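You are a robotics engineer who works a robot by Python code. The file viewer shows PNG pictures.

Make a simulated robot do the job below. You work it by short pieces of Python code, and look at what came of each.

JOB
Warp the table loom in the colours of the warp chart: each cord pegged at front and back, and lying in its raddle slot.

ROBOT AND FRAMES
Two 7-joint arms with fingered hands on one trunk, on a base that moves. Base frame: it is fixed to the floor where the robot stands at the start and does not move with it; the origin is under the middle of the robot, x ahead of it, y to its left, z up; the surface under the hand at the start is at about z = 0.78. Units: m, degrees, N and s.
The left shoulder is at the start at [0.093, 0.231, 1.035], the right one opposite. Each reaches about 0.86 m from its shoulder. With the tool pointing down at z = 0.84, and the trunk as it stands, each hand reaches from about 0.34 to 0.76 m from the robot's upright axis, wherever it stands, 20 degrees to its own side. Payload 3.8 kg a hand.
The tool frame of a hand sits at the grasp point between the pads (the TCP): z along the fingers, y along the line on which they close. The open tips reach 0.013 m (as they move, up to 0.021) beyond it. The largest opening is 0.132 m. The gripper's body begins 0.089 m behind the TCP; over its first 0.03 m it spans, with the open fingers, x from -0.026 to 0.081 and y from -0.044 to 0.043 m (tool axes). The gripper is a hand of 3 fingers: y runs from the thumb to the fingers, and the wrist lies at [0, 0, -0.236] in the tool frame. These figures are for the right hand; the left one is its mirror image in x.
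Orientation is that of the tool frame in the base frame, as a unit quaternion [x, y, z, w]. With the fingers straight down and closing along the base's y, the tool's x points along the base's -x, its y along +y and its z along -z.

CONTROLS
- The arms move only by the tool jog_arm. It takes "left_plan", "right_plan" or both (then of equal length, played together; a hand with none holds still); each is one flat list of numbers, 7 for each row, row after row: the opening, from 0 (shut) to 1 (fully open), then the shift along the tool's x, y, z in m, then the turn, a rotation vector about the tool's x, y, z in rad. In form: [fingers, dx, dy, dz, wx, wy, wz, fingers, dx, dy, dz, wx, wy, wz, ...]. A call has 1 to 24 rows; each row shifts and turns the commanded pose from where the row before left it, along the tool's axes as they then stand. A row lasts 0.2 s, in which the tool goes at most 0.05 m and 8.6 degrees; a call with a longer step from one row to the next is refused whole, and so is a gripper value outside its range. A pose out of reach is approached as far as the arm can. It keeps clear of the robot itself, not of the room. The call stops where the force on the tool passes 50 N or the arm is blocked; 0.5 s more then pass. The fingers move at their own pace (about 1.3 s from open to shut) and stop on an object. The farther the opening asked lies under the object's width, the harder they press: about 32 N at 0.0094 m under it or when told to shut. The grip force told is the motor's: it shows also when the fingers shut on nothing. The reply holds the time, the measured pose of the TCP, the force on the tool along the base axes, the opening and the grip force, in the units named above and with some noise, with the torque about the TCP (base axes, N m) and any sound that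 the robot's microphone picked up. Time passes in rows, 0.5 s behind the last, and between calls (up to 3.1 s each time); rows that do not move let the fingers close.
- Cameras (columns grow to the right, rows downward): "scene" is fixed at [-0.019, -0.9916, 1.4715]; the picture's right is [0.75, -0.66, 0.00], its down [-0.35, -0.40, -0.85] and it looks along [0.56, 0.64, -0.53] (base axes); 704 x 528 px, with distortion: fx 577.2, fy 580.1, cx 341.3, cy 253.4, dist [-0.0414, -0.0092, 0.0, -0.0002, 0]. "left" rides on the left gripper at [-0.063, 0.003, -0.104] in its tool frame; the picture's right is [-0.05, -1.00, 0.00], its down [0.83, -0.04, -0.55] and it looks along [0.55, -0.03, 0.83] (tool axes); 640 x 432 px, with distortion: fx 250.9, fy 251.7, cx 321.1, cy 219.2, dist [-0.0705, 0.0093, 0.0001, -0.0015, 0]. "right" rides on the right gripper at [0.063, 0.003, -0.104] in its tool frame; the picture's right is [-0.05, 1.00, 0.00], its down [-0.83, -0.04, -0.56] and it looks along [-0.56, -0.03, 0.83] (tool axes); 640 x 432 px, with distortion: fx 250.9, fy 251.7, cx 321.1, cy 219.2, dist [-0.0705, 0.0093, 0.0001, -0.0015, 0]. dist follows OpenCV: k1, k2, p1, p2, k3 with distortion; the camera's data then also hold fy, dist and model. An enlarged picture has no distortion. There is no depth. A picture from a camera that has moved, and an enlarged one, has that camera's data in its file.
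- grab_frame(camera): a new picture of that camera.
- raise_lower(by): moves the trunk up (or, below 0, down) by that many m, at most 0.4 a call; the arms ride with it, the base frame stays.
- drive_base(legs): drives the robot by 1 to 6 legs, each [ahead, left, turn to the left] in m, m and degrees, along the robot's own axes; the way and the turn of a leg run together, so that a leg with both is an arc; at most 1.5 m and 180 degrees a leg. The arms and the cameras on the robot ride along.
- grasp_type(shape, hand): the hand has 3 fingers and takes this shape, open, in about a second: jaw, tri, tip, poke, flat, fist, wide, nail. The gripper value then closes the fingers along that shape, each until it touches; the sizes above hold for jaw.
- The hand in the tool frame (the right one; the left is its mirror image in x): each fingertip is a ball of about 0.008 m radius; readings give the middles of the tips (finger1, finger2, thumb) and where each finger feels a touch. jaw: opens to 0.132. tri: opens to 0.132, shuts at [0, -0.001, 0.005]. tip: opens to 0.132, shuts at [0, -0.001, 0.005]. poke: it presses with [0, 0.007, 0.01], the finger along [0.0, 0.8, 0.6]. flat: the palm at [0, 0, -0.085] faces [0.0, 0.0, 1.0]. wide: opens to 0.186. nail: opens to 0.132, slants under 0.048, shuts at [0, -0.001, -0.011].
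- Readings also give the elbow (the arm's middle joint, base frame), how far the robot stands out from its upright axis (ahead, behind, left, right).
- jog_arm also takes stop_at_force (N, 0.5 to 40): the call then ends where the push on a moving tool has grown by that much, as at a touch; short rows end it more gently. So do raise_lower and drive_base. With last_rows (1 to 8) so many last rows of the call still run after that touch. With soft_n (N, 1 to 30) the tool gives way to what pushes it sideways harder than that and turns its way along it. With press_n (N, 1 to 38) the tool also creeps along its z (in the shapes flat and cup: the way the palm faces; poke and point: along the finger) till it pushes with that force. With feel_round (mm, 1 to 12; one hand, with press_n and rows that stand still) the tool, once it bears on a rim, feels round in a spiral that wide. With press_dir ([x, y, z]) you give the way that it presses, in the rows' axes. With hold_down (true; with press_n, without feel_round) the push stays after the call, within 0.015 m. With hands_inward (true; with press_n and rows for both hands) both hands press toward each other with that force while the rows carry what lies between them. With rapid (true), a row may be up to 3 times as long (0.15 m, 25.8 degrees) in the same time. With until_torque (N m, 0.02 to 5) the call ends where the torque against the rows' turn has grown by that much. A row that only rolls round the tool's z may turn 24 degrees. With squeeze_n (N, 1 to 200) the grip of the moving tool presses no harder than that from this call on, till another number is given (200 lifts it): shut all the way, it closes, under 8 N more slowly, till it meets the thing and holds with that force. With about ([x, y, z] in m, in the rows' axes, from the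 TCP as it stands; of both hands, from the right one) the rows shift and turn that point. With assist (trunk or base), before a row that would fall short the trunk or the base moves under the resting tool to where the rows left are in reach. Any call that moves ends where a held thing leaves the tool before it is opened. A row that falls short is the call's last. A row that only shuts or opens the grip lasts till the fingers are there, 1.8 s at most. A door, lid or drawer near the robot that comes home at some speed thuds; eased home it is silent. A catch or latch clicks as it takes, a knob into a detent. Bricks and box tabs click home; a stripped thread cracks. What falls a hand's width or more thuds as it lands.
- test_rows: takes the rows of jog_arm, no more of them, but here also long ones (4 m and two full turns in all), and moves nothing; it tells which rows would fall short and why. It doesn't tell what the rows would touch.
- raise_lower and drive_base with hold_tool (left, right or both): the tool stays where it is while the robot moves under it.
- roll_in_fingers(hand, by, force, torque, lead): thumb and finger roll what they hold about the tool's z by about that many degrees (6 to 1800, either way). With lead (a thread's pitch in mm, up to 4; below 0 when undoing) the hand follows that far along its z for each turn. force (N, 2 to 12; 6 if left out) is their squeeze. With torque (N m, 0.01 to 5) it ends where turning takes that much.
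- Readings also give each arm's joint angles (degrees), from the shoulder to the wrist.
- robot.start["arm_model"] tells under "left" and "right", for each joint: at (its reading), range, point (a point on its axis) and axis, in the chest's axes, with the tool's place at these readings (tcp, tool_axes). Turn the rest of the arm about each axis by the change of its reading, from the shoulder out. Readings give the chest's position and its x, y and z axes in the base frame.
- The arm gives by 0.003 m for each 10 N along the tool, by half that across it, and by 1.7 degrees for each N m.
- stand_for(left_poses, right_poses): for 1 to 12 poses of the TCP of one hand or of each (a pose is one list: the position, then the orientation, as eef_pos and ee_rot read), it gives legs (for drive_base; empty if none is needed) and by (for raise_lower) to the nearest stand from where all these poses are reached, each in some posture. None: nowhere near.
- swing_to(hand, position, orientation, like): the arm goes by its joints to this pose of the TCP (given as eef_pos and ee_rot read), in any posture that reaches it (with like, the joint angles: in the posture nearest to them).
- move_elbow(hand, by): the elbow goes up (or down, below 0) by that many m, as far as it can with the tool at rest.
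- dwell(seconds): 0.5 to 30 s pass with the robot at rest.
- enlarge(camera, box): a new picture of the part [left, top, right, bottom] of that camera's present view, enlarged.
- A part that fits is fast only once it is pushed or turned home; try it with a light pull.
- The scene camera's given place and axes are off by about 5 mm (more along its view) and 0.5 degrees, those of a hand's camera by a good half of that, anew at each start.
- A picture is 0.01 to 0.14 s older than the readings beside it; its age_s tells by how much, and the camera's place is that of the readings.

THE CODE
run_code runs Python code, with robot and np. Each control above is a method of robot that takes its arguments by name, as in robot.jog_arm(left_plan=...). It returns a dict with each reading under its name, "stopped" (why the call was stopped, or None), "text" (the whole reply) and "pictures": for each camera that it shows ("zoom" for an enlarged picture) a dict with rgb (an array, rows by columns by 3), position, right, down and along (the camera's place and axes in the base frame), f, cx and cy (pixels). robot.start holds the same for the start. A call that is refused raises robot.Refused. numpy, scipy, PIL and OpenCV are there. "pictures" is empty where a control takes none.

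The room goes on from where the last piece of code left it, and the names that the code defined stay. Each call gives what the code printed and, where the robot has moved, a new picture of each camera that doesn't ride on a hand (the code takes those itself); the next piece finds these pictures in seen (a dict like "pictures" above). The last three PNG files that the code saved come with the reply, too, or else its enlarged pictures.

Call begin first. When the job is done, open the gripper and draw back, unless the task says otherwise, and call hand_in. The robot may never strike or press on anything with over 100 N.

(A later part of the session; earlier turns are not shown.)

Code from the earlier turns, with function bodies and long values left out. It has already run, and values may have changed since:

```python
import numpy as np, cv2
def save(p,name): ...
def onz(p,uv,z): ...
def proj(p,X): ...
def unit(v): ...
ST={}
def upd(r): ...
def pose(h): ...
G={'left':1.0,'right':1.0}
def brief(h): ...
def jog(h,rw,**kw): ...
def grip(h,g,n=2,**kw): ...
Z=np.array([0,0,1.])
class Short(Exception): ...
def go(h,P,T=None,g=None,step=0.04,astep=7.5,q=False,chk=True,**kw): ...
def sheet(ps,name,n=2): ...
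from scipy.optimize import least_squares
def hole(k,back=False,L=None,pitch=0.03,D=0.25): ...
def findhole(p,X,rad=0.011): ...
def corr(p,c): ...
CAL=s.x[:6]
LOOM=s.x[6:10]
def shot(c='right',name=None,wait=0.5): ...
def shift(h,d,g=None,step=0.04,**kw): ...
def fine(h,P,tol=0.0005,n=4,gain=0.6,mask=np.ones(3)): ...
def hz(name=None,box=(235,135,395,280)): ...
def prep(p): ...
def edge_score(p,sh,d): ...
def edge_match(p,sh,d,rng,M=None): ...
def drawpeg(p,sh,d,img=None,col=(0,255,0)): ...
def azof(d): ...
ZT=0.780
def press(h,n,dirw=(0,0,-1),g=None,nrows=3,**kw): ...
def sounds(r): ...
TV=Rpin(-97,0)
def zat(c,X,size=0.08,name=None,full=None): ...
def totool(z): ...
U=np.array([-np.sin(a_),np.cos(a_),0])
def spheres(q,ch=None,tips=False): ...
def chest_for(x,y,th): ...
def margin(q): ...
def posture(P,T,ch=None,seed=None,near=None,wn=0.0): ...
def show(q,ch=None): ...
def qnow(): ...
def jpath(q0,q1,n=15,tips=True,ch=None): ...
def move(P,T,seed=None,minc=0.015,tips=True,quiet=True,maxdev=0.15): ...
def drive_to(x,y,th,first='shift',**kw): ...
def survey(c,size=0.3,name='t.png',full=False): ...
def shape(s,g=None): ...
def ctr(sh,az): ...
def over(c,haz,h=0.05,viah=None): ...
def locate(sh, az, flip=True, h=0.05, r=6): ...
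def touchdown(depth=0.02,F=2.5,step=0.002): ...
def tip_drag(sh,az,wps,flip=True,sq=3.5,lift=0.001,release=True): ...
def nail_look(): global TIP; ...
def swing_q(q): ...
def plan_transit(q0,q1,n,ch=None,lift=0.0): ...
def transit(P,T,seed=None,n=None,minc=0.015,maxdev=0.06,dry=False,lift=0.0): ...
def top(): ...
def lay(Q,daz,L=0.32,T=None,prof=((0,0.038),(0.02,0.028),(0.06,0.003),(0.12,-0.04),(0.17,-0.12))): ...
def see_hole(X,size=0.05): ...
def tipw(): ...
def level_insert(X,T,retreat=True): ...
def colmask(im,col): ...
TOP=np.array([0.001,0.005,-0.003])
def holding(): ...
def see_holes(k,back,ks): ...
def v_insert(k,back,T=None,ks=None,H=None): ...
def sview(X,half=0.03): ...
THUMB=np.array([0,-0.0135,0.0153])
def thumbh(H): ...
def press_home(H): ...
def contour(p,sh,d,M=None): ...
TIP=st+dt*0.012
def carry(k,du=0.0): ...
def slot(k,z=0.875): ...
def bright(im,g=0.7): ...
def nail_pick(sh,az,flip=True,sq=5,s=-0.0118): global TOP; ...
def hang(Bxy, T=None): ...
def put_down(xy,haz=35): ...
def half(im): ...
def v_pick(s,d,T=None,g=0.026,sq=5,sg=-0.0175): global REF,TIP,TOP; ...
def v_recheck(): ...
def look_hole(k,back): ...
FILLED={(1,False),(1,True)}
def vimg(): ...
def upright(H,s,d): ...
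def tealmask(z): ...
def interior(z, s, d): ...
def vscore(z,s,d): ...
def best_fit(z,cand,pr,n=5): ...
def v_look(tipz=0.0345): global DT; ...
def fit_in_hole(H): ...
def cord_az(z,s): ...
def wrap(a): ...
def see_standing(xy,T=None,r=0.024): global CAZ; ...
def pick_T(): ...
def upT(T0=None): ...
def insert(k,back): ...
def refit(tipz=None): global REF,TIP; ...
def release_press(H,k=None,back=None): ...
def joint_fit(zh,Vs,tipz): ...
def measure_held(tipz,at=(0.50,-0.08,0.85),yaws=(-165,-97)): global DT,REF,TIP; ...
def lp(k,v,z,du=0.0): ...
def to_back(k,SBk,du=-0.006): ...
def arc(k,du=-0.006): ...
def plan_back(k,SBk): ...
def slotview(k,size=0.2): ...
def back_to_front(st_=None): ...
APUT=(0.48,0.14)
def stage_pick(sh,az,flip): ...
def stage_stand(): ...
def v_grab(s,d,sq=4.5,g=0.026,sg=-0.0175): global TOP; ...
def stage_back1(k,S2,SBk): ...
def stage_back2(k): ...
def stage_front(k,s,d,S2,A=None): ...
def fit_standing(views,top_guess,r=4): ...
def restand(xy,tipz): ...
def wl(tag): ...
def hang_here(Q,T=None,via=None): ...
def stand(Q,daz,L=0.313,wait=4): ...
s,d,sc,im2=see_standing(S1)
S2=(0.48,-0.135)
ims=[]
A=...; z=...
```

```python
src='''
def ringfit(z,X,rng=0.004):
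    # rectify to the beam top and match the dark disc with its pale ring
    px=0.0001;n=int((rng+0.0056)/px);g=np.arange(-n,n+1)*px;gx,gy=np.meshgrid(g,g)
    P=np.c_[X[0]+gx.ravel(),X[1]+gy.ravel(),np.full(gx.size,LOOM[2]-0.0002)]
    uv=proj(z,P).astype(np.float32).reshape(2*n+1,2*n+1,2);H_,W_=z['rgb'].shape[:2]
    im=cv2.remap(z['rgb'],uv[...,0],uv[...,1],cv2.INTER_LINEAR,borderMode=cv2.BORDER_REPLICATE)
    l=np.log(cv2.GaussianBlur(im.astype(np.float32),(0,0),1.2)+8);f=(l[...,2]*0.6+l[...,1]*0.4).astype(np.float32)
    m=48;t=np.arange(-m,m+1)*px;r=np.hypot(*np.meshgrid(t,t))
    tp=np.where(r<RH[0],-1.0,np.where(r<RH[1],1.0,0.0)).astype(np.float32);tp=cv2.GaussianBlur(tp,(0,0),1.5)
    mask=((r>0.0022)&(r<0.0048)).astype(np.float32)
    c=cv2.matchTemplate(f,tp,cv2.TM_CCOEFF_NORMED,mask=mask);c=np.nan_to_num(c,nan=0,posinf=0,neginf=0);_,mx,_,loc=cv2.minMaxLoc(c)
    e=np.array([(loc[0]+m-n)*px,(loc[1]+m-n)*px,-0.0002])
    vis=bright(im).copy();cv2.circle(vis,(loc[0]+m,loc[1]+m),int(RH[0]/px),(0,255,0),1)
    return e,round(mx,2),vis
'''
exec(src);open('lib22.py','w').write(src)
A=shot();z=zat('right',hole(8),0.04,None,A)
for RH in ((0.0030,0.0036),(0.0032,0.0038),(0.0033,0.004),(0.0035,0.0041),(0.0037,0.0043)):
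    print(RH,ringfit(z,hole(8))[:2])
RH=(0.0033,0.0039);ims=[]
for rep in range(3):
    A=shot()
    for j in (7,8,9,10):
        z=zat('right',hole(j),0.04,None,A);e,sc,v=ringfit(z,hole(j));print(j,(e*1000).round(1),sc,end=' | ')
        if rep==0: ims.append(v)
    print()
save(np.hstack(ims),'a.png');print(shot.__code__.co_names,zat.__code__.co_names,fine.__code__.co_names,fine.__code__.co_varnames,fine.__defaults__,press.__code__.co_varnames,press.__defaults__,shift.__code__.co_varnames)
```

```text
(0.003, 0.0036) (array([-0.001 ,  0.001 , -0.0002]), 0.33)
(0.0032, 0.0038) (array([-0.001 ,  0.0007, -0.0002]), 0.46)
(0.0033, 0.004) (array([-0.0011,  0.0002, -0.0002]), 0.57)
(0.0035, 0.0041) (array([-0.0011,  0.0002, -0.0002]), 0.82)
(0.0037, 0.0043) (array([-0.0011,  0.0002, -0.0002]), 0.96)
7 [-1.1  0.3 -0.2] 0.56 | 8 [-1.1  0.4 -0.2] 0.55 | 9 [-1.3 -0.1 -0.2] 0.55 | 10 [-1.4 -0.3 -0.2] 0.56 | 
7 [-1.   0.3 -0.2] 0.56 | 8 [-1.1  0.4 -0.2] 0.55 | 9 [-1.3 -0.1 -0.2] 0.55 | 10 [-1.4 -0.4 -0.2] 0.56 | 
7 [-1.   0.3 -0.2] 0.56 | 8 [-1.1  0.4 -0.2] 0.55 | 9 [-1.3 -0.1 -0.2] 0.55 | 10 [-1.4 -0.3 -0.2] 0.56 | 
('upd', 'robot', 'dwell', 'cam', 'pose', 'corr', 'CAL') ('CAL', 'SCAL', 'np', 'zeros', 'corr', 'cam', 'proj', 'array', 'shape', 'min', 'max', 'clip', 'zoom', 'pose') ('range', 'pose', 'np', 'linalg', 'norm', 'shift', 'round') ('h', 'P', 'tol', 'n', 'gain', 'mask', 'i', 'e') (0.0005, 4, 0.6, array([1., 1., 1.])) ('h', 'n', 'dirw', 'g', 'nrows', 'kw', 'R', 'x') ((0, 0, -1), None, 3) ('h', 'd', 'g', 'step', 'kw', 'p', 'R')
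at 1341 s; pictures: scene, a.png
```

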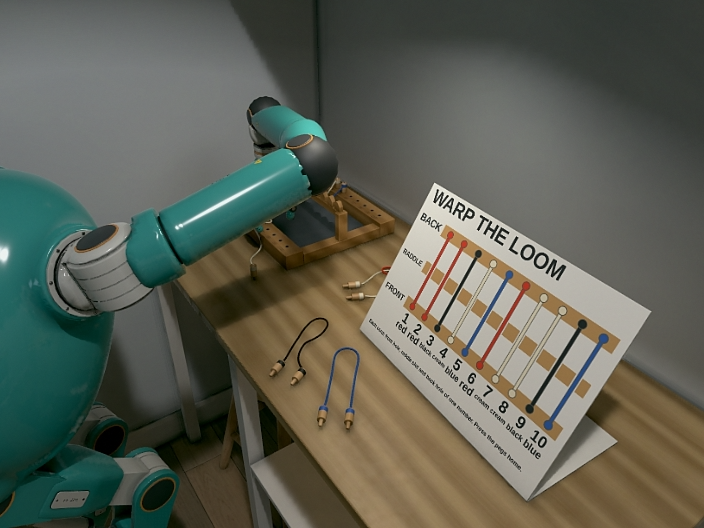

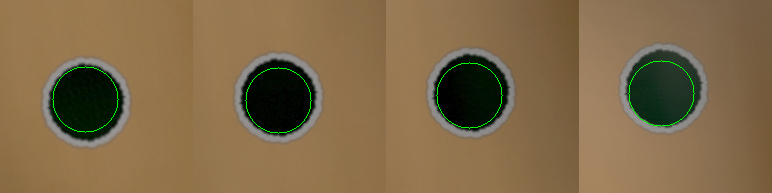

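```python
src='''
RH=(0.0037,0.0043)
def see_holes(k,back,ks):
    A=shot();out=[];log=[]
    for j in ks:
        X=hole(j,back);uv=proj(A,X)
        if not(25<uv[0]<615 and 12<uv[1]<420): continue
        z=zat('right',X,0.04,None,A);e,sc,v=ringfit(z,X);log.append((j,(e[:2]*1000).round(1).tolist(),sc))
        if sc>0.7: out.append((e,1/max(1,abs(j-k))**2))
    print('holes',log)
    if not out: return None
    return hole(k,back)+sum(e*w for e,w in out)/sum(w for e,w in out)
def fz(n=4):
    jog('right',[[G['right'],0,0,0,0,0,0]]*n);return np.array(ST['right_contact_force'])
def probe(H,deep=0.0052):
    R=pose('right')[1];e=fine('right',H+Z*0.0025-R@TIP,tol=0.0005,n=6,mask=np.array([1,1,0.5]));f0=fz();log=[]
    for zt in (-0.0012,-0.003,-deep):
        t=tipw()-H
        shift('right',[-0.5*t[0],-0.5*t[1],zt-t[2]],step=0.001,stop_at_force=2.5);f=fz(3)-f0;t=tipw()-H
        log.append(((t*1000).round(1).tolist(),f.round(1).tolist()))
        if f[2]>1.5: break
    print('probe',e,log);return -t[2],f
def insert(k,back,off=(0,0)):
    X=hole(k,back);T=upT();ks=[j for j in (k+1,k+2) if j<=10 and (j,back) not in FILLED]
    go('right',X-T@TIP+Z*0.04+U*0.004,T,step=0.012,q=True);H0=see_holes(k,back,[k]+ks[:1])
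    o,im=v_recheck()
    if max(abs(o[0]),abs(o[1]))>6: save(im,'a.png');raise Short('peg has shifted')
    go('right',X-T@TIP+Z*0.02,T,step=0.012,q=True,stop_at_force=6);holding()
    go('right',X-T@TIP+Z*0.006,T,step=0.005,q=True,stop_at_force=4);holding()
    H=see_holes(k,back,ks) if ks else None
    if H is None: H=H0
    if H is None: raise Short('no hole seen')
    H=H+np.array([off[0],off[1],0])*1e-3
    dep,f=probe(H)
    o,im=v_recheck();b=bright(sview(X+Z*0.008)['rgb'])
    ok=max(abs(o[0]),abs(o[1]))<=9 and (dep>0.0042 or (dep>0.0025 and f[2]<1.5)) and f[2]<2.5
    globals()['HH']=H
    return H,ok,[im,np.vstack([half(bright(hz(box=(235,100,395,280))['rgb'])),cv2.resize(b[:300],(320,240))])]
def stage_front(k,s,d,S2,A=None):
    im=v_grab(s,d);save(im,'v.png')
    hang(APUT if A is None else A);stand(S2,azof(hole(k)-np.array([*S2,0])))
    transit(hole(k)-TV@TIP+Z*0.05,TV);holding()
    H,ok,ims=insert(k,False)
    if not ok: sheet(ims,'a.png');raise Short('check the insertion')
    ok,im0=release_press(H,k,False);sheet(ims+[im0],'a.png',3)
    if not ok: raise Short('no snap')
    shift('right',[0,0,0.03])
def press_home(H):
    R=pose('right')[1];Pt=H+Z*0.041-R@THUMB
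    go('right',Pt,None,q=True,step=0.01,chk=False);e=fine('right',Pt,tol=0.0007,mask=np.array([1,1,0]))
    touchdown(0.016,2.5,0.0015);h0=thumbh(H);snd=[]
    if h0<0.0258:
        shift('right',[0,0,0.03],step=0.01);print('no peg under the thumb',h0);return False
    for F in (6,12,15):
        r=press('right',F,nrows=5);snd+=sounds(r)
        if (snd and thumbh(H)<0.028) or thumbh(H)<0.022: break
    print('press: touch',h0,'end',thumbh(H),snd,e)
    shift('right',[0,0,0.03],step=0.01)
    return bool(snd)
'''
exec(src);open('lib23.py','w').write(src)
shift('right',[0,0,0.04])
s,d,sc,im=see_standing(S2);save(im,'a.png')
```

```text
standing [ 0.484  -0.1141  0.792 ] [ 0.002 -0.005 -1.   ] 0.94 cord az 52.0
at 1347 s; pictures: scene, a.png
```

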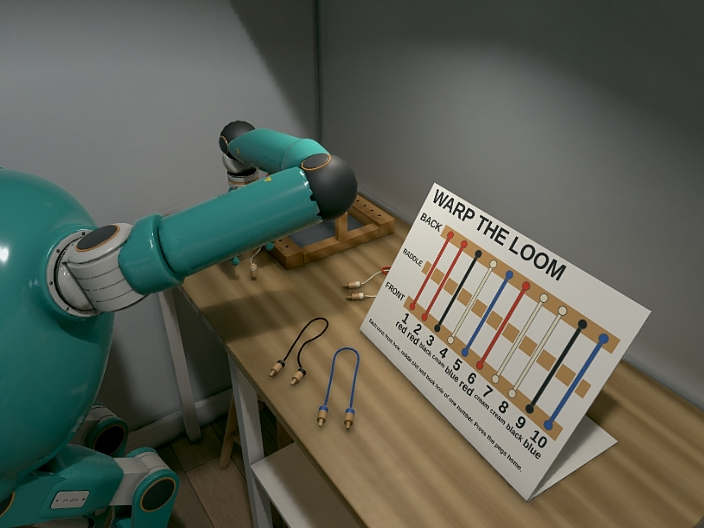

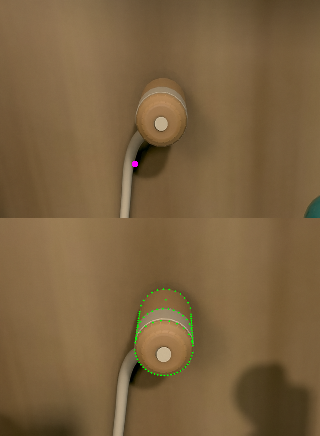

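```python
S2=(0.48,-0.135)
stage_front(7,s,d,S2,A=(0.555,-0.005))
```

```text
V [-0.9  0.6  0.1] t0 [0.0008 0.0017 0.0344] w 0.008 gf 4.4
joint d [ 0.009 -0.021  1.   ] tip [0.0034 0.002  0.0345] offs [ 3.  -0.8  0.8  0.8]
stood t 1389.5 w 0.0061 gf 4.4 tips z [0.0048, 0.0044, 0.0033]
holes [(7, [-0.9, -0.3], 0.41), (8, [-1.0, -0.4], 0.96)]
top shift px (4, -3, 0.93) w 0.0061
holes [(8, [-1.1, 0.0], 0.96), (9, [-1.1, -0.4], 0.95)]
probe [0.4 1.  0.1] [([0.5, -0.7, 1.3], [-0.1, 0.6, 0.0]), ([0.4, -0.6, 1.0], [0.5, -0.3, 0.4]), ([0.4, -0.6, 0.8], [-0.7, -0.5, 0.9])]
top shift px (5, 2, 0.92) w 0.0062
Traceback (most recent call last):
  File "code136", line 2, in <module>
    stage_front(7,s,d,S2,A=(0.555,-0.005))
    ~~~~~~~~~~~^^^^^^^^^^^^^^^^^^^^^^^^^^^
Short: check the insertion
at 1405 s; pictures: scene, v.png, a.png
```

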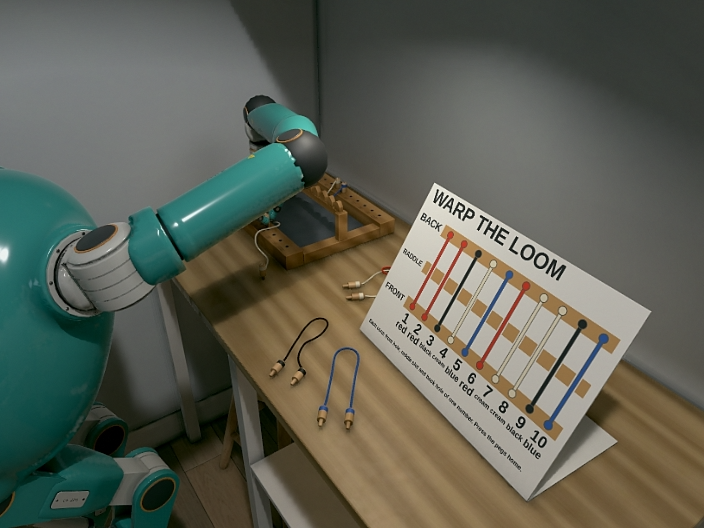

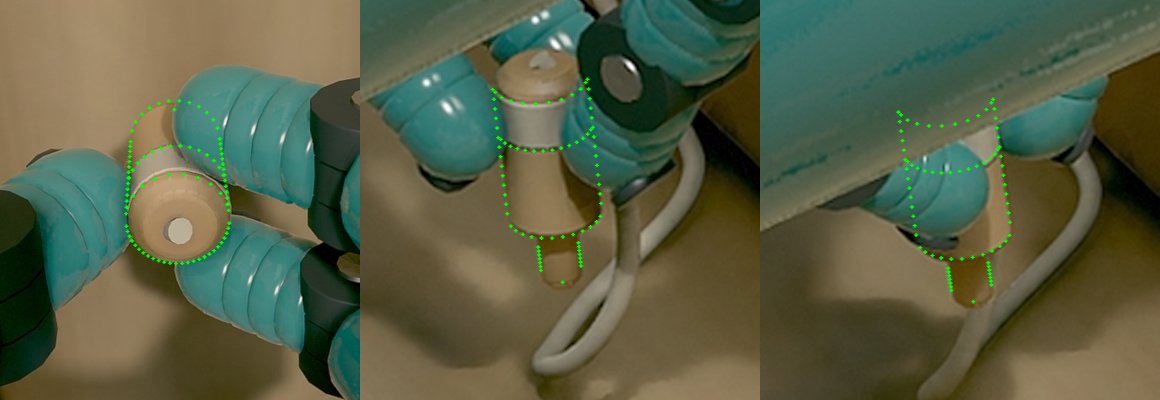

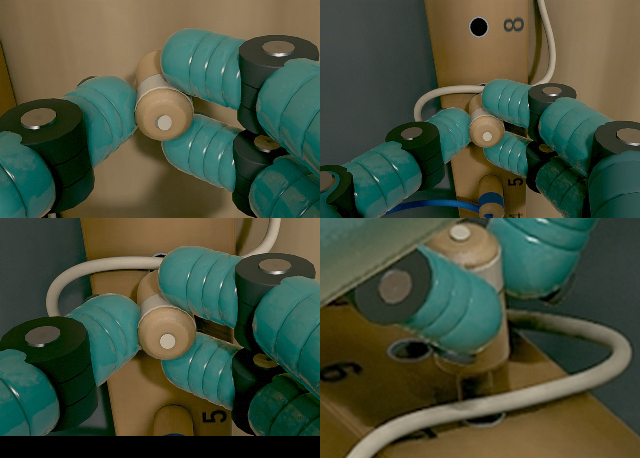

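```python
def pinview(X,half_=0.018):
    c=sview(X+Z*0.004,half_);p,R=pose('right');im=bright(c['rgb'])
    return np.hstack([im,drawpeg(c,p+R@(TIP-DT*0.012),R@DT,im)])
a=pinview(HH)
shift('right',[0,0,0.007],step=0.003);upd(robot.dwell(seconds=0.5))
b=pinview(HH);print(tipw()-HH,ST['right_fingertips'],ST['right_width'],ST['right_touch'])
save(np.vstack([a,b]),'a.png');save(bright(vimg()['rgb']),'b.png')
```

```text
[-0.0003 -0.0005  0.007 ] [[0.0121, 0.0104, 0.0048], [-0.0125, 0.0088, 0.0036], [0.0, -0.0117, 0.0033]] 0.0062 [[0.0058, 0.006, 0.0048], [-0.0058, 0.0067, 0.0053], [-0.0003, -0.0041, 0.0041]]
at 1406 s; pictures: scene, a.png, b.png
```

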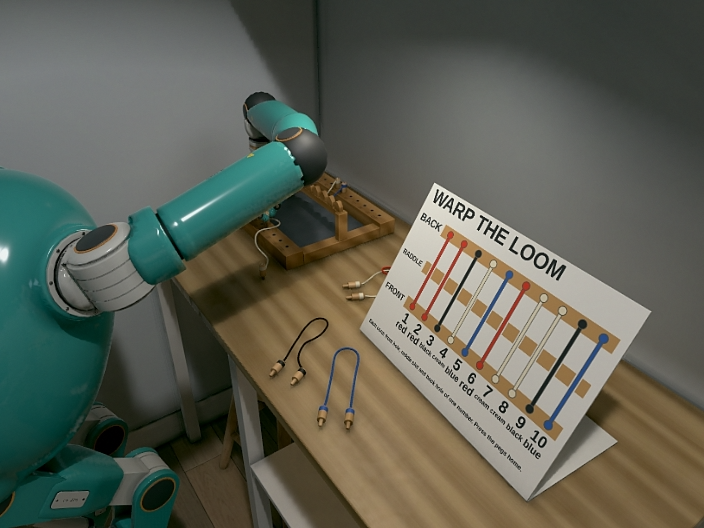

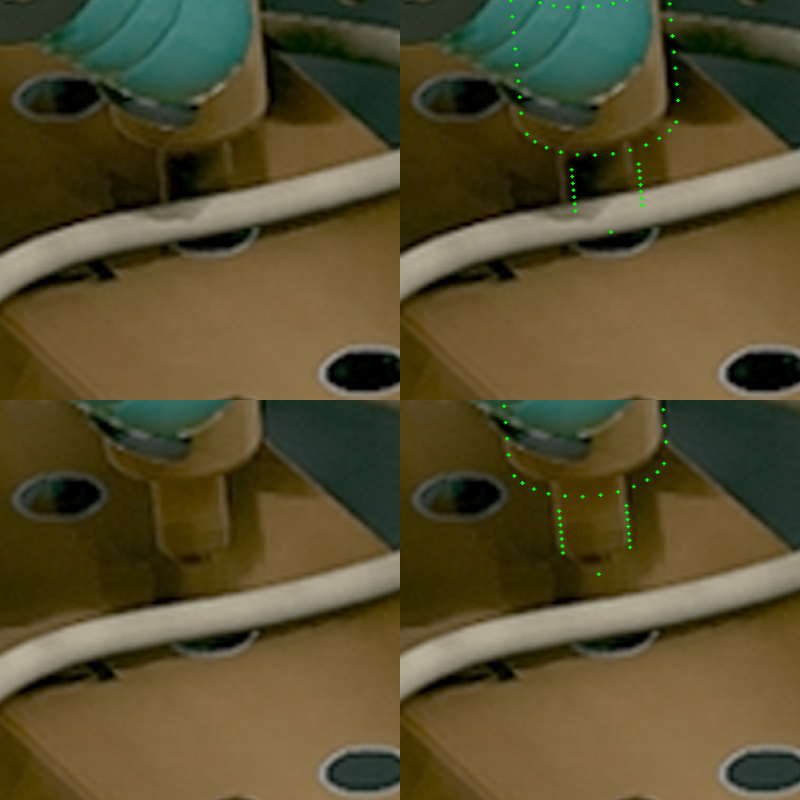

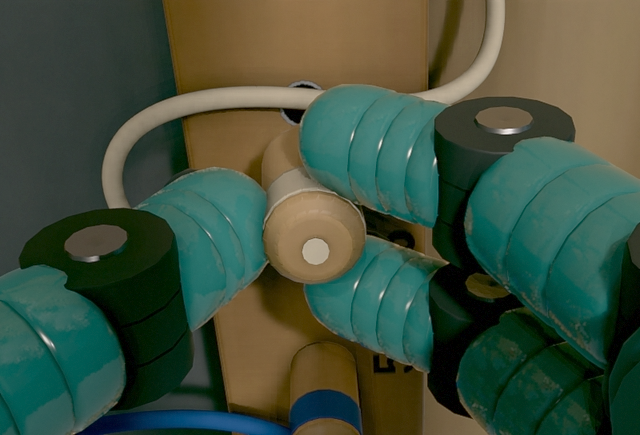

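```python
shift('right',[0,0,0.025],step=0.008);holding()
go('right',[0.52,-0.06,0.885],TV,step=0.015,q=True);holding()
print(TIP,DT)
im=measure_held(0.0338,at=(0.505,-0.075,0.85));save(im,'v.png');print(ST['right_width'])
```

```text
[0.0034 0.002  0.0345] [ 0.009  -0.0205  0.9997]
joint d [-0.026 -0.046  0.999] tip [ 0.0005 -0.0005  0.0337] offs [-0.4 -0.7 -0.2 -0.1]
0.0062
at 1415 s; pictures: scene, v.png
```

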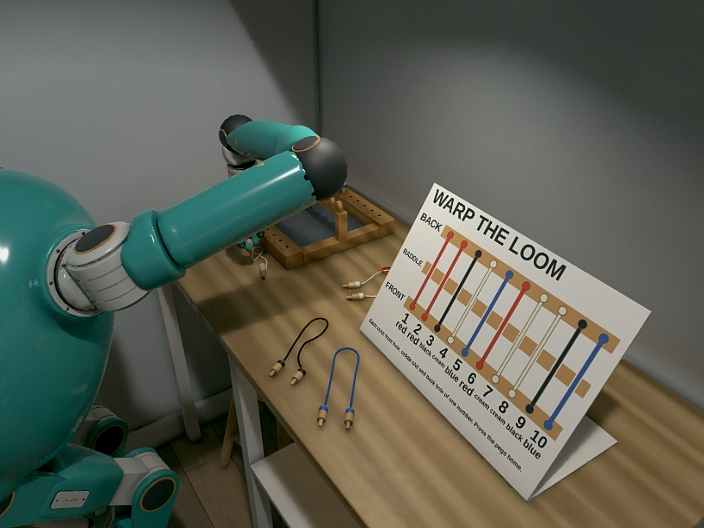

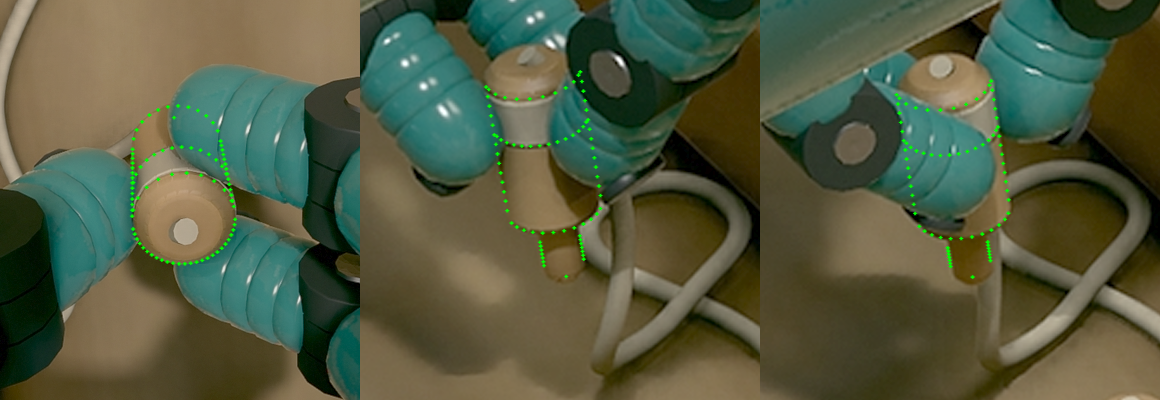

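```python
T=upT();X=hole(7)
go('right',[0.52,-0.04,0.92],T,step=0.015,q=True);holding()
go('right',X-T@TIP+Z*0.07+U*0.02,T,step=0.015,q=True);holding()
go('right',X-T@TIP+Z*0.02+U*0.008,T,step=0.008,q=True);holding()
upd(robot.dwell(seconds=0.5))
sheet([bright(hz(box=(200,60,440,300))['rgb']),cv2.resize(bright(sview(X+Z*0.01,0.05)['rgb']),(432,432))],'a.png')
```

```text
at 1420 s; pictures: scene, a.png
```

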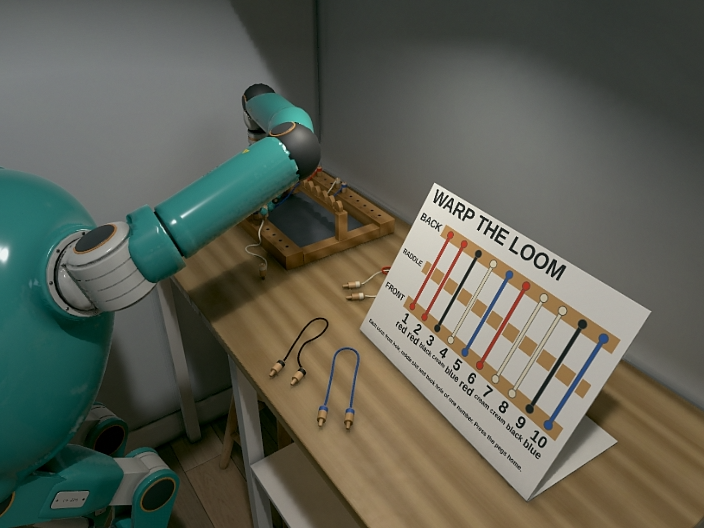

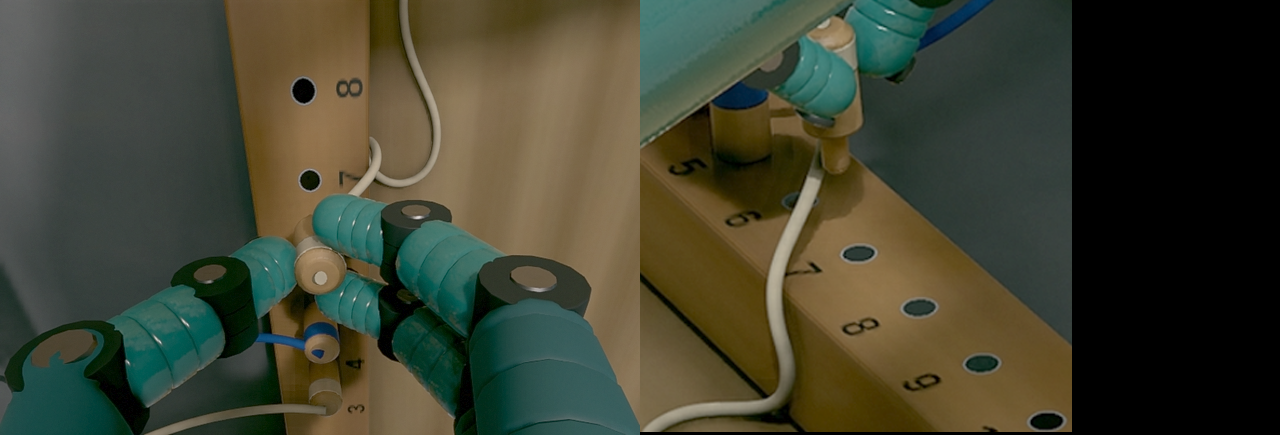

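```python
def insert(k,back,off=(0,0),H0=None,high=True):
    X=hole(k,back);T=upT();ks=[j for j in (k+1,k+2) if j<=10 and (j,back) not in FILLED]
    if high and not ks: go('right',X-T@TIP+Z*0.04+U*0.004,T,step=0.012,q=True);see_holes(k,back,[k])
    o,im=v_recheck()
    if max(abs(o[0]),abs(o[1]))>6: save(im,'a.png');raise Short('peg has shifted')
    go('right',X-T@TIP+Z*0.02+U*0.006,T,step=0.012,q=True,stop_at_force=6);holding()
    H0=see_holes(k,back,[k]+ks[:1])
    go('right',X-T@TIP+Z*0.006,T,step=0.005,q=True,stop_at_force=4);holding()
    H=see_holes(k,back,ks) if ks else None
    if H is None: H=H0
    if H is None: raise Short('no hole seen')
    H=H+np.array([off[0],off[1],0])*1e-3
    dep,f=probe(H)
    o,im=v_recheck();b=bright(sview(X+Z*0.008)['rgb'])
    ok=max(abs(o[0]),abs(o[1]))<=9 and dep>0.0035 and f[2]<2.5
    globals()['HH']=H
    return H,ok,[im,np.vstack([half(bright(hz(box=(235,100,395,280))['rgb'])),cv2.resize(b[:300],(320,240))])]
H,ok,ims=insert(7,False,high=False);sheet(ims,'a.png');print(ok)
if ok:
    ok,im0=release_press(H,7,False);sheet(ims+[im0],'a.png',3);print(ok)
```

```text
top shift px (0, 0, 0.98) w 0.0062
holes [(7, [-1.1, 0.0], 0.97), (8, [-1.1, -0.3], 0.96)]
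holes [(8, [-0.8, -0.8], 0.96), (9, [-0.9, -1.0], 0.96)]
probe [ 0.6 -0.8  0.2] [([0.5, -1.0, 0.1], [0.1, 0.9, 0.7]), ([-0.7, -0.1, -5.0], [0.8, 0.0, 1.2]), ([-0.6, -0.1, -5.0], [0.6, 1.0, 1.6])]
top shift px (1, 1, 0.95) w 0.0062
True
press: touch 0.0318 end 0.0256 ['heard: snap'] [-0.1  0.5 -1. ]
True
at 1443 s; pictures: scene, a.png
```

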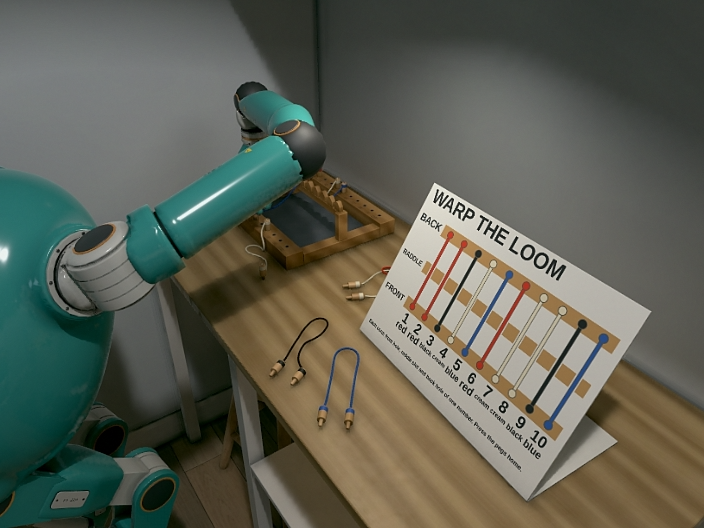

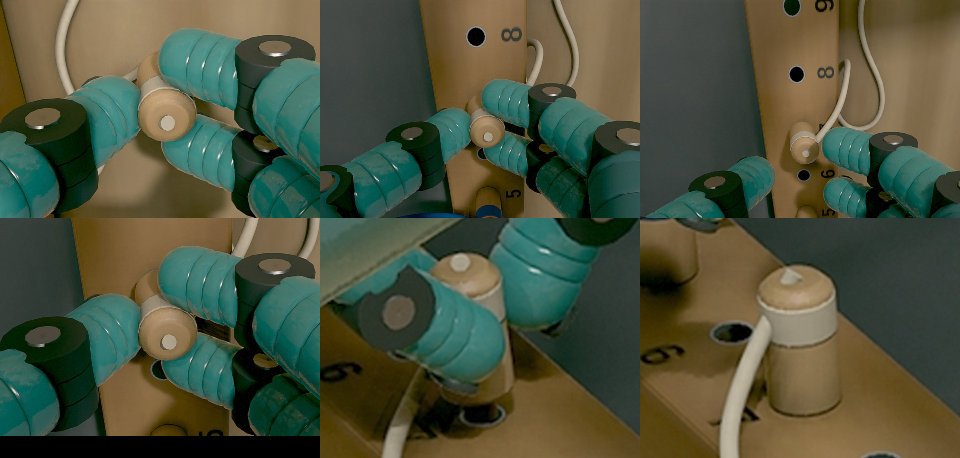

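```python
shift('right',[0,0,0.03])
c=zat('scene',np.array([0.49,-0.13,0.80]),0.2);save(bright(c['rgb']),'a.png');CS=c
for th in (28,32,35):
    print(th);plan_back(7,(0.105,-0.04,th))
```

```text
28
   [151  53 -85 102 -78  94  95] m19 elbow [ 0.44 -0.3   1.2 ] arm (0.129, 'upper', 'shelf') all (0.122, 'hand0', 'shelf')
   [155  78 -84 127 -70 101 115] m13 elbow [ 0.55 -0.29  1.19] arm (0.107, 'upper', 'shelf') all (0.107, 'upper', 'shelf')
   [159  80 -92 113 -82 103  96] m11 elbow [ 0.54 -0.3   1.2 ] arm (0.068, 'fore', 'shelf') all (0.057, 'hand0', 'shelf')
   [160  80 -91 115 -80 104  99] m10 elbow [ 0.55 -0.3   1.2 ] arm (0.067, 'fore', 'shelf') all (0.057, 'hand0', 'shelf')
   [155  81 -93 102 -91 100  83] m14 elbow [ 0.56 -0.3   1.18] arm (0.065, 'fore', 'shelf') all (0.05, 'hand0', 'shelf')
   [ 148   75 -100   76  -83   91   63] m22 elbow [ 0.58 -0.27  1.16] arm (0.098, 'fore', 'shelf') all (0.037, 'hand10', 'backwall')
   [ 142   68 -110   58  -63   90   50] m24 elbow [ 0.6  -0.23  1.14] arm (0.075, 'fore', 'backwall') all (0.016, 'hand10', 'backwall')
   [ 132   70 -104   63  -67   84   53] m31 elbow [ 0.61 -0.24  1.11] arm (0.072, 'fore', 'backwall') all (0.014, 'hand10', 'backwall')
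32
   [151  53 -85 102 -78  94  95] m19 elbow [ 0.44 -0.3   1.2 ] arm (0.129, 'upper', 'shelf') all (0.122, 'hand0', 'shelf')
   [155  78 -84 127 -70 101 115] m13 elbow [ 0.55 -0.29  1.19] arm (0.107, 'upper', 'shelf') all (0.107, 'upper', 'shelf')
   [159  80 -92 113 -82 103  96] m11 elbow [ 0.54 -0.3   1.2 ] arm (0.068, 'fore', 'shelf') all (0.057, 'hand0', 'shelf')
   [159  86 -89 118 -80 108 100] m7 elbow [ 0.57 -0.3   1.19] arm (0.069, 'fore', 'shelf') all (0.057, 'hand0', 'shelf')
   [154  87 -91 105 -92 103  84] m11 elbow [ 0.57 -0.3   1.17] arm (0.067, 'fore', 'shelf') all (0.05, 'hand0', 'shelf')
   [147  82 -98  80 -85  94  65] m21 elbow [ 0.59 -0.27  1.16] arm (0.099, 'fore', 'shelf') all (0.037, 'hand10', 'backwall')
   [ 142   76 -109   64  -66   91   52] m24 elbow [ 0.61 -0.24  1.14] arm (0.074, 'fore', 'backwall') all (0.016, 'hand10', 'backwall')
   [ 131   77 -103   68  -69   84   55] m30 elbow [ 0.62 -0.25  1.11] arm (0.071, 'fore', 'backwall') all (0.014, 'hand10', 'backwall')
35
   [151  53 -85 102 -78  94  95] m19 elbow [ 0.44 -0.3   1.2 ] arm (0.129, 'upper', 'shelf') all (0.122, 'hand0', 'shelf')
   [155  78 -84 127 -70 101 115] m13 elbow [ 0.55 -0.29  1.19] arm (0.107, 'upper', 'shelf') all (0.107, 'upper', 'shelf')
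   [159  80 -92 113 -82 103  96] m11 elbow [ 0.54 -0.3   1.2 ] arm (0.068, 'fore', 'shelf') all (0.057, 'hand0', 'shelf')
   unreachable
   [158  91 -95 108 -92 104  84] m10 elbow [ 0.58 -0.3   1.17] arm (0.067, 'fore', 'shelf') all (0.05, 'hand0', 'shelf')
   [146  88 -96  83 -87  96  66] m19 elbow [ 0.6  -0.28  1.15] arm (0.101, 'fore', 'shelf') all (0.037, 'hand10', 'backwall')
   [ 145   81 -114   67  -65   90   53] m24 elbow [ 0.61 -0.24  1.15] arm (0.074, 'fore', 'backwall') all (0.016, 'hand10', 'backwall')
   [ 134   82 -109   72  -68   82   55] m32 elbow [ 0.62 -0.25  1.11] arm (0.071, 'fore', 'backwall') all (0.014, 'hand10', 'backwall')
at 1444 s; pictures: scene, a.png
```

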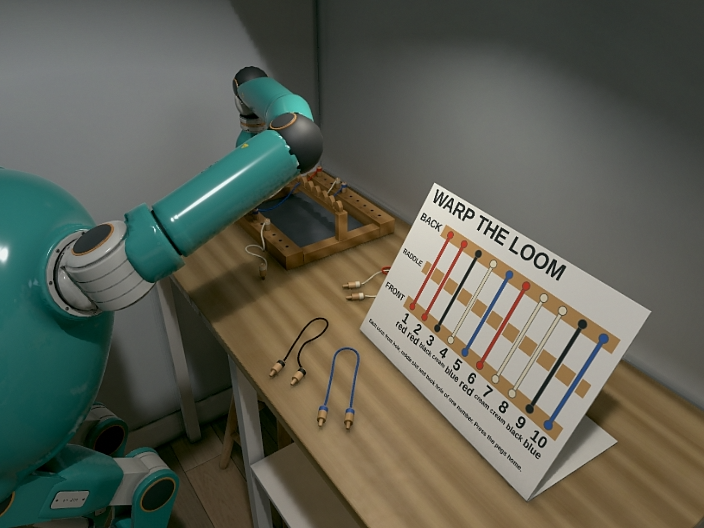

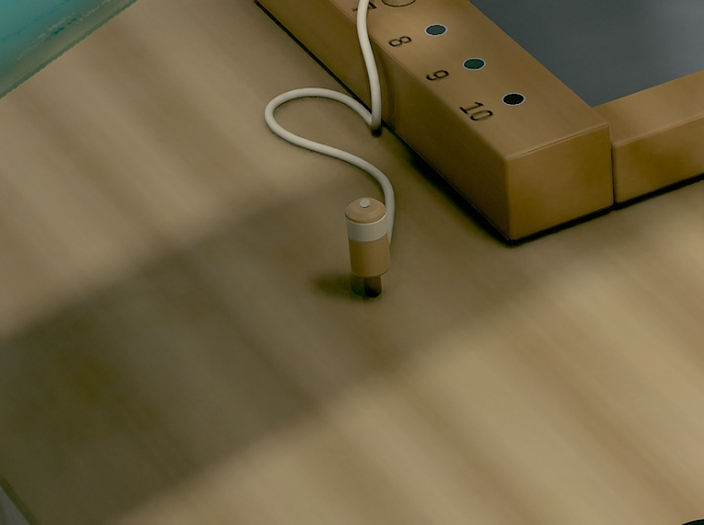

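```python
src='''
def v_grab(s,d,sq=4.5,g=0.026,sg=-0.0175):
    global TOP
    T=pick_T();shape('tip',0.2);c=s+d*sg;Pt=c-T@np.array([0.0,0.0028,0.0047])
    go('right',Pt+Z*0.024,T,q=True,step=0.02);fine('right',Pt+Z*0.022,tol=0.0008)
    go('right',Pt,None,step=0.005,q=True,chk=False);e=fine('right',Pt,tol=0.0006,n=3)
    grip('right',0.085,n=1,squeeze_n=sq);grip('right',g,squeeze_n=sq)
    p,R=pose('right');t0=R.T@(s+d*0.012-p);TOP=np.array([0,0.004,-0.003])
    shift('right',[0,0,0.03],step=0.005);ws=[]
    for i in range(6):
        upd(robot.dwell(seconds=1.0));ws.append(ST['right_width'])
        if ws[-1]<0.0066: break
    print('V',e,'t0',t0,'w',ws,'gf',ST['right_grip_force']);holding()
    im=measure_held(min(t0[2],0.0345),at=(0.505,-0.075,0.85))
    if np.linalg.norm(TIP-t0)>0.0045 or DT[2]<0.985 or abs(TIP[0])>0.0025: save(im,'a.png');raise Short('check the in-hand fit')
    return im
'''
exec(src);open('lib24.py','w').write(src)
xy=onz(CS,(373,294),ZT)[:2];print(xy)
stage_back1(7,xy,(0.105,-0.04,28))
```

```text
[ 0.4993 -0.1259]
standing [ 0.4987 -0.1258  0.792 ] [-0.002  0.003 -1.   ] 0.97 cord az 48.0
V [-0.5 -1.6  0.7] t0 [-0.0016  0.0026  0.0348] w [0.0068, 0.0069, 0.0069, 0.0069, 0.0069, 0.0069] gf 2.9
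joint d [ 0.022 -0.069  0.997] tip [0.0034 0.0002 0.0323] offs [1.6 1.2 0.  0.9]
Traceback (most recent call last):
  File "code142", line 20, in <module>
    stage_back1(7,xy,(0.105,-0.04,28))
    ~~~~~~~~~~~^^^^^^^^^^^^^^^^^^^^^^^
Short: check the in-hand fit
at 1472 s; pictures: scene, a.png
```

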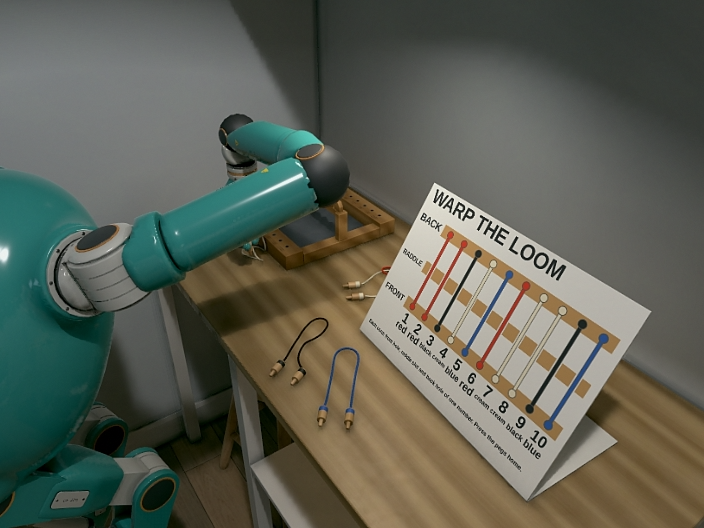

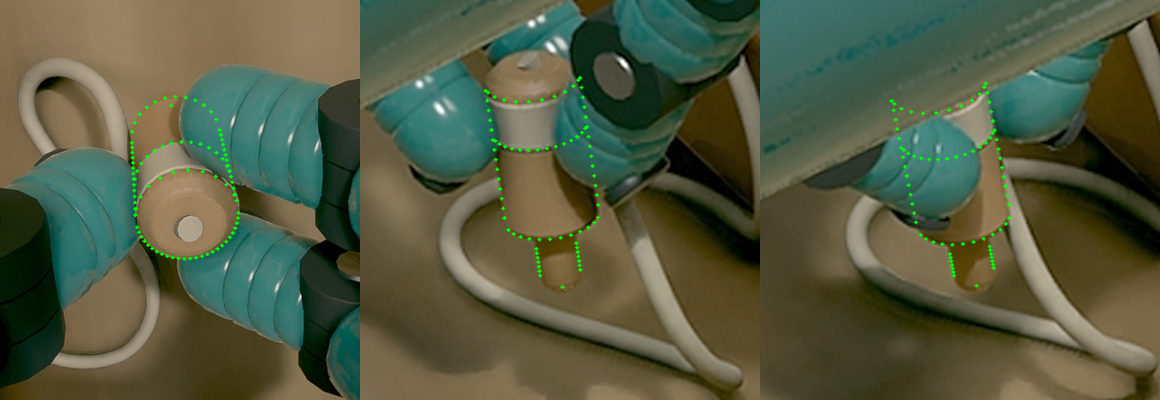

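```python
def touches(n=6):
    T_=[];F_=[]
    for i in range(n):
        jog('right',[[G['right'],0,0,0,0,0,0]]);T_.append(ST['right_touch']);F_.append(ST['right_fingertips'])
    return T_,np.array(F_)
T_,F_=touches()
for t in T_: print(t)
print(F_.mean(0),F_.std(0),ST['right_width'],ST['right_grip_force'])
```

```text
[[0.0064, 0.0083, 0.0049], [-0.0053, 0.0067, 0.0047], [-0.0001, -0.0033, 0.0038]]
[[0.0058, 0.0078, 0.0049], [-0.0053, 0.0069, 0.0052], [0.0004, -0.0037, 0.0041]]
[[0.0062, 0.0082, 0.0045], [-0.0049, 0.0073, 0.0049], [0.0002, -0.0031, 0.0045]]
[[0.0059, 0.0081, 0.0046], [-0.0048, 0.0073, 0.0052], [0.0, -0.003, 0.0034]]
[[0.0055, 0.0081, 0.0053], [-0.0047, 0.0072, 0.0055], [0.0, -0.0035, 0.0039]]
[[0.0061, 0.0079, 0.006], [-0.006, 0.0072, 0.0054], [0.0003, -0.003, 0.0037]]
[[ 0.0115  0.0106  0.005 ]
 [-0.0121  0.0103  0.0053]
 [ 0.0005 -0.0115  0.0035]] [[0. 0. 0.]
 [0. 0. 0.]
 [0. 0. 0.]] 0.0069 3.3
at 1474 s; pictures: scene
```

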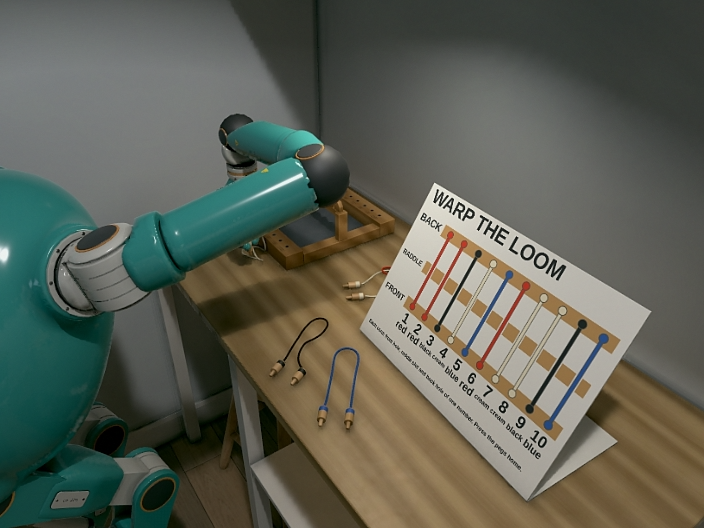

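```python
src='''
_jf0=joint_fit if '_jf0' not in globals() else _jf0
def joint_fit(zh,Vs,tipz):
    s,d,_=_jf0(zh,Vs,tipz)
    views=[totool(zh)]+[totool(v) for v in Vs]
    for v in views[1:]:
        v.pop('_g',None);ch,_=prep(v);v['_g']=(ch,cv2.dilate(cv2.morphologyEx(tealmask(v).astype(np.uint8),cv2.MORPH_OPEN,np.ones((3,3),np.uint8)),np.ones((5,5),np.uint8)))
    nv=len(views);offs=[np.zeros(3)]
    for v in views[1:]:
        b=max((edge_score(v,s+(v['right']*a+v['down']*c)*1e-3,d),a,c) for a in np.arange(-3.3,3.4,0.3) for c in np.arange(-2.1,2.2,0.3))
        offs.append((v['right']*b[1]+v['down']*b[2])*1e-3)
    ms=[edge_match(v,s+o,d,0.0005) for v,o in zip(views,offs)]
    def un(x):
        d=unit([x[3]*0.03,x[4]*0.03,1]);s=x[:3]*1e-3+d*0.0175
        return s,d,[np.zeros(3)]+[(views[i+1]['right']*x[5+2*i]+views[i+1]['down']*x[6+2*i])*1e-3 for i in range(nv-1)]
    x=np.r_[(s-d*0.0175)*1000,d[:2]/d[2]/0.03,np.ravel([[o@v['right']*1000,o@v['down']*1000] for v,o in zip(views[1:],offs[1:])])]
    gz=(tipz-0.0295)*1000
    for it in range(3):
        s,d,o=un(x)
        if it: ms=[edge_match(v,s+oo,d,0.0005) for v,oo in zip(views,o)]
        def res(x):
            s2,d2,o2=un(x);r=[]
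            for v,oo,o0,(q,n,w,sc) in zip(views,o2,o,ms):
                X,_=contour(v,s2+oo,d2)
                if len(X)!=len(q): X=contour(v,s+o0,d)[0]+(s2+oo-s-o0)
                e=((proj(v,X)-q)*n).sum(1)/sc*1000*w/0.15
                r.append(np.sign(e)*np.sqrt(np.log1p(e*e)*12/max(10,(w>0).sum())))
            f=x[5:].reshape(-1,2);m=f.mean(0)
            r.append(np.r_[(x[2]-gz)/0.8,m/0.9,(f-m).ravel()/0.25]);return np.concatenate(r)
        x=least_squares(res,x,max_nfev=30).x
    s,d,o=un(x);print('  refit d',d.round(3),'tip',s+d*0.012,'offs',x[5:].round(1))
    return s,d,[drawpeg(v,s+oo,d,bright(v['rgb'])) for v,oo in zip(views,o)]
'''
exec(src);open('lib25.py','w').write(src)
im=measure_held(0.0342,at=(0.50,-0.085,0.85));save(im,'v.png')
```

```text
joint d [ 0.003 -0.092  0.996] tip [0.0018 0.0017 0.0342] offs [2.7 0.5 1.1 0. ]
  refit d [-0.008 -0.097  0.995] tip [0.0009 0.0016 0.035 ] offs [ 1.5 -0.3  1.2 -0.5]
at 1480 s; pictures: scene, v.png
```

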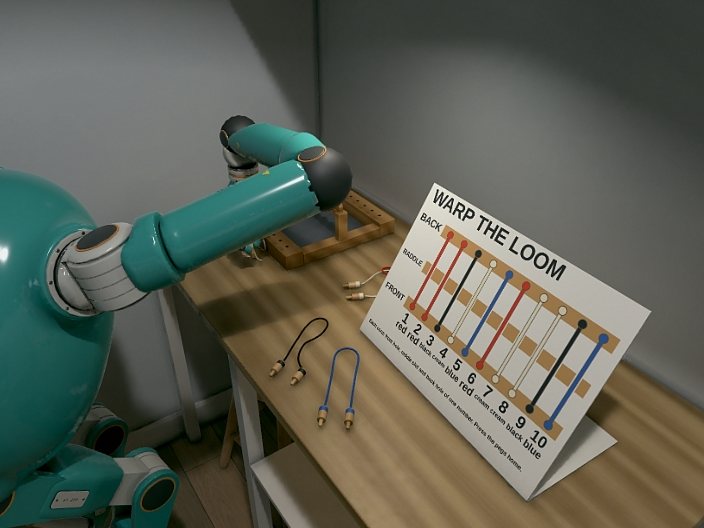

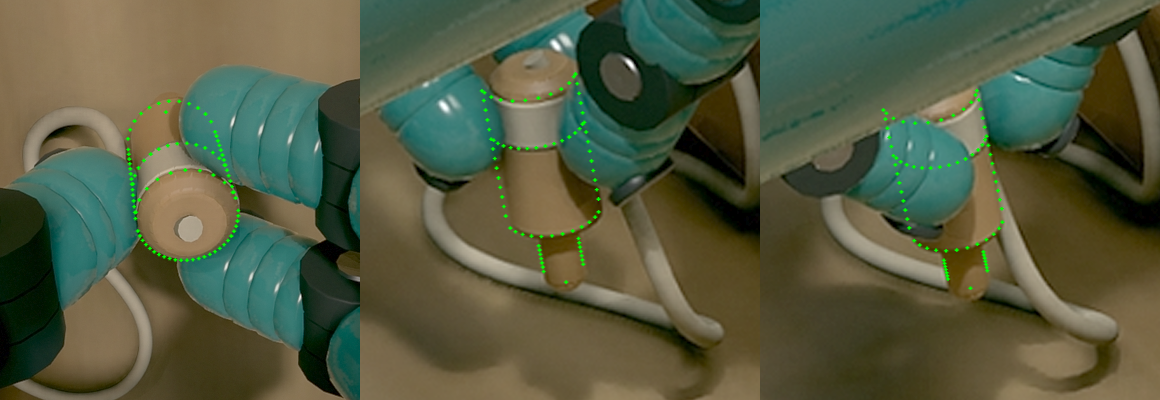

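```python
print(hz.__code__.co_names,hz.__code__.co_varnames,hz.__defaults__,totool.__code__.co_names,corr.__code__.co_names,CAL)
for i in range(4):
    if i==2: shift('right',[0,0,0.004])
    z=vimg();t=totool(z);print(np.array(t['position'])*1000,np.array(t['along']).round(4),np.array(t['right']).round(4),(onz(t,(318,248),-0.001)*1000).round(2),z['tool'][0])
    upd(robot.dwell(seconds=0.5))
r=robot.enlarge(camera='right',box=[262,140,382,265]);print(r.keys());print(r['text'][:600])
```

```text
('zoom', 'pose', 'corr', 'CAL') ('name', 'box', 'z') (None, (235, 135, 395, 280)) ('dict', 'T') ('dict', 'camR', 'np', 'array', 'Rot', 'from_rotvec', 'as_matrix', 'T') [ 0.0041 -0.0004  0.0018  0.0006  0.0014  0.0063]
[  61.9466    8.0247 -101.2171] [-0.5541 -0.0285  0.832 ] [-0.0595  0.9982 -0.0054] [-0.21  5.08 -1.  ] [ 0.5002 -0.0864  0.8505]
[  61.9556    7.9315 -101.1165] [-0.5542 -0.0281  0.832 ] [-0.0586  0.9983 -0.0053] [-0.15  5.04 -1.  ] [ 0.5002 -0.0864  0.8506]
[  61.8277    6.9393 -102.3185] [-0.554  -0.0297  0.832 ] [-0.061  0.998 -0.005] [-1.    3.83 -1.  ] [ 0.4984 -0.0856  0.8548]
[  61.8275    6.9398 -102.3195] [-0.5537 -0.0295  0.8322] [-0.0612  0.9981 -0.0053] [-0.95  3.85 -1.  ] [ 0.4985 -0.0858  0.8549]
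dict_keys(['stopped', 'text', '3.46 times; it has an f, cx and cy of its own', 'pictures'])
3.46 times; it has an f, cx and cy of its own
at 1482 s; pictures: scene, 2049_zoom.png, 2051_zoom.png, 2053_zoom.png
```

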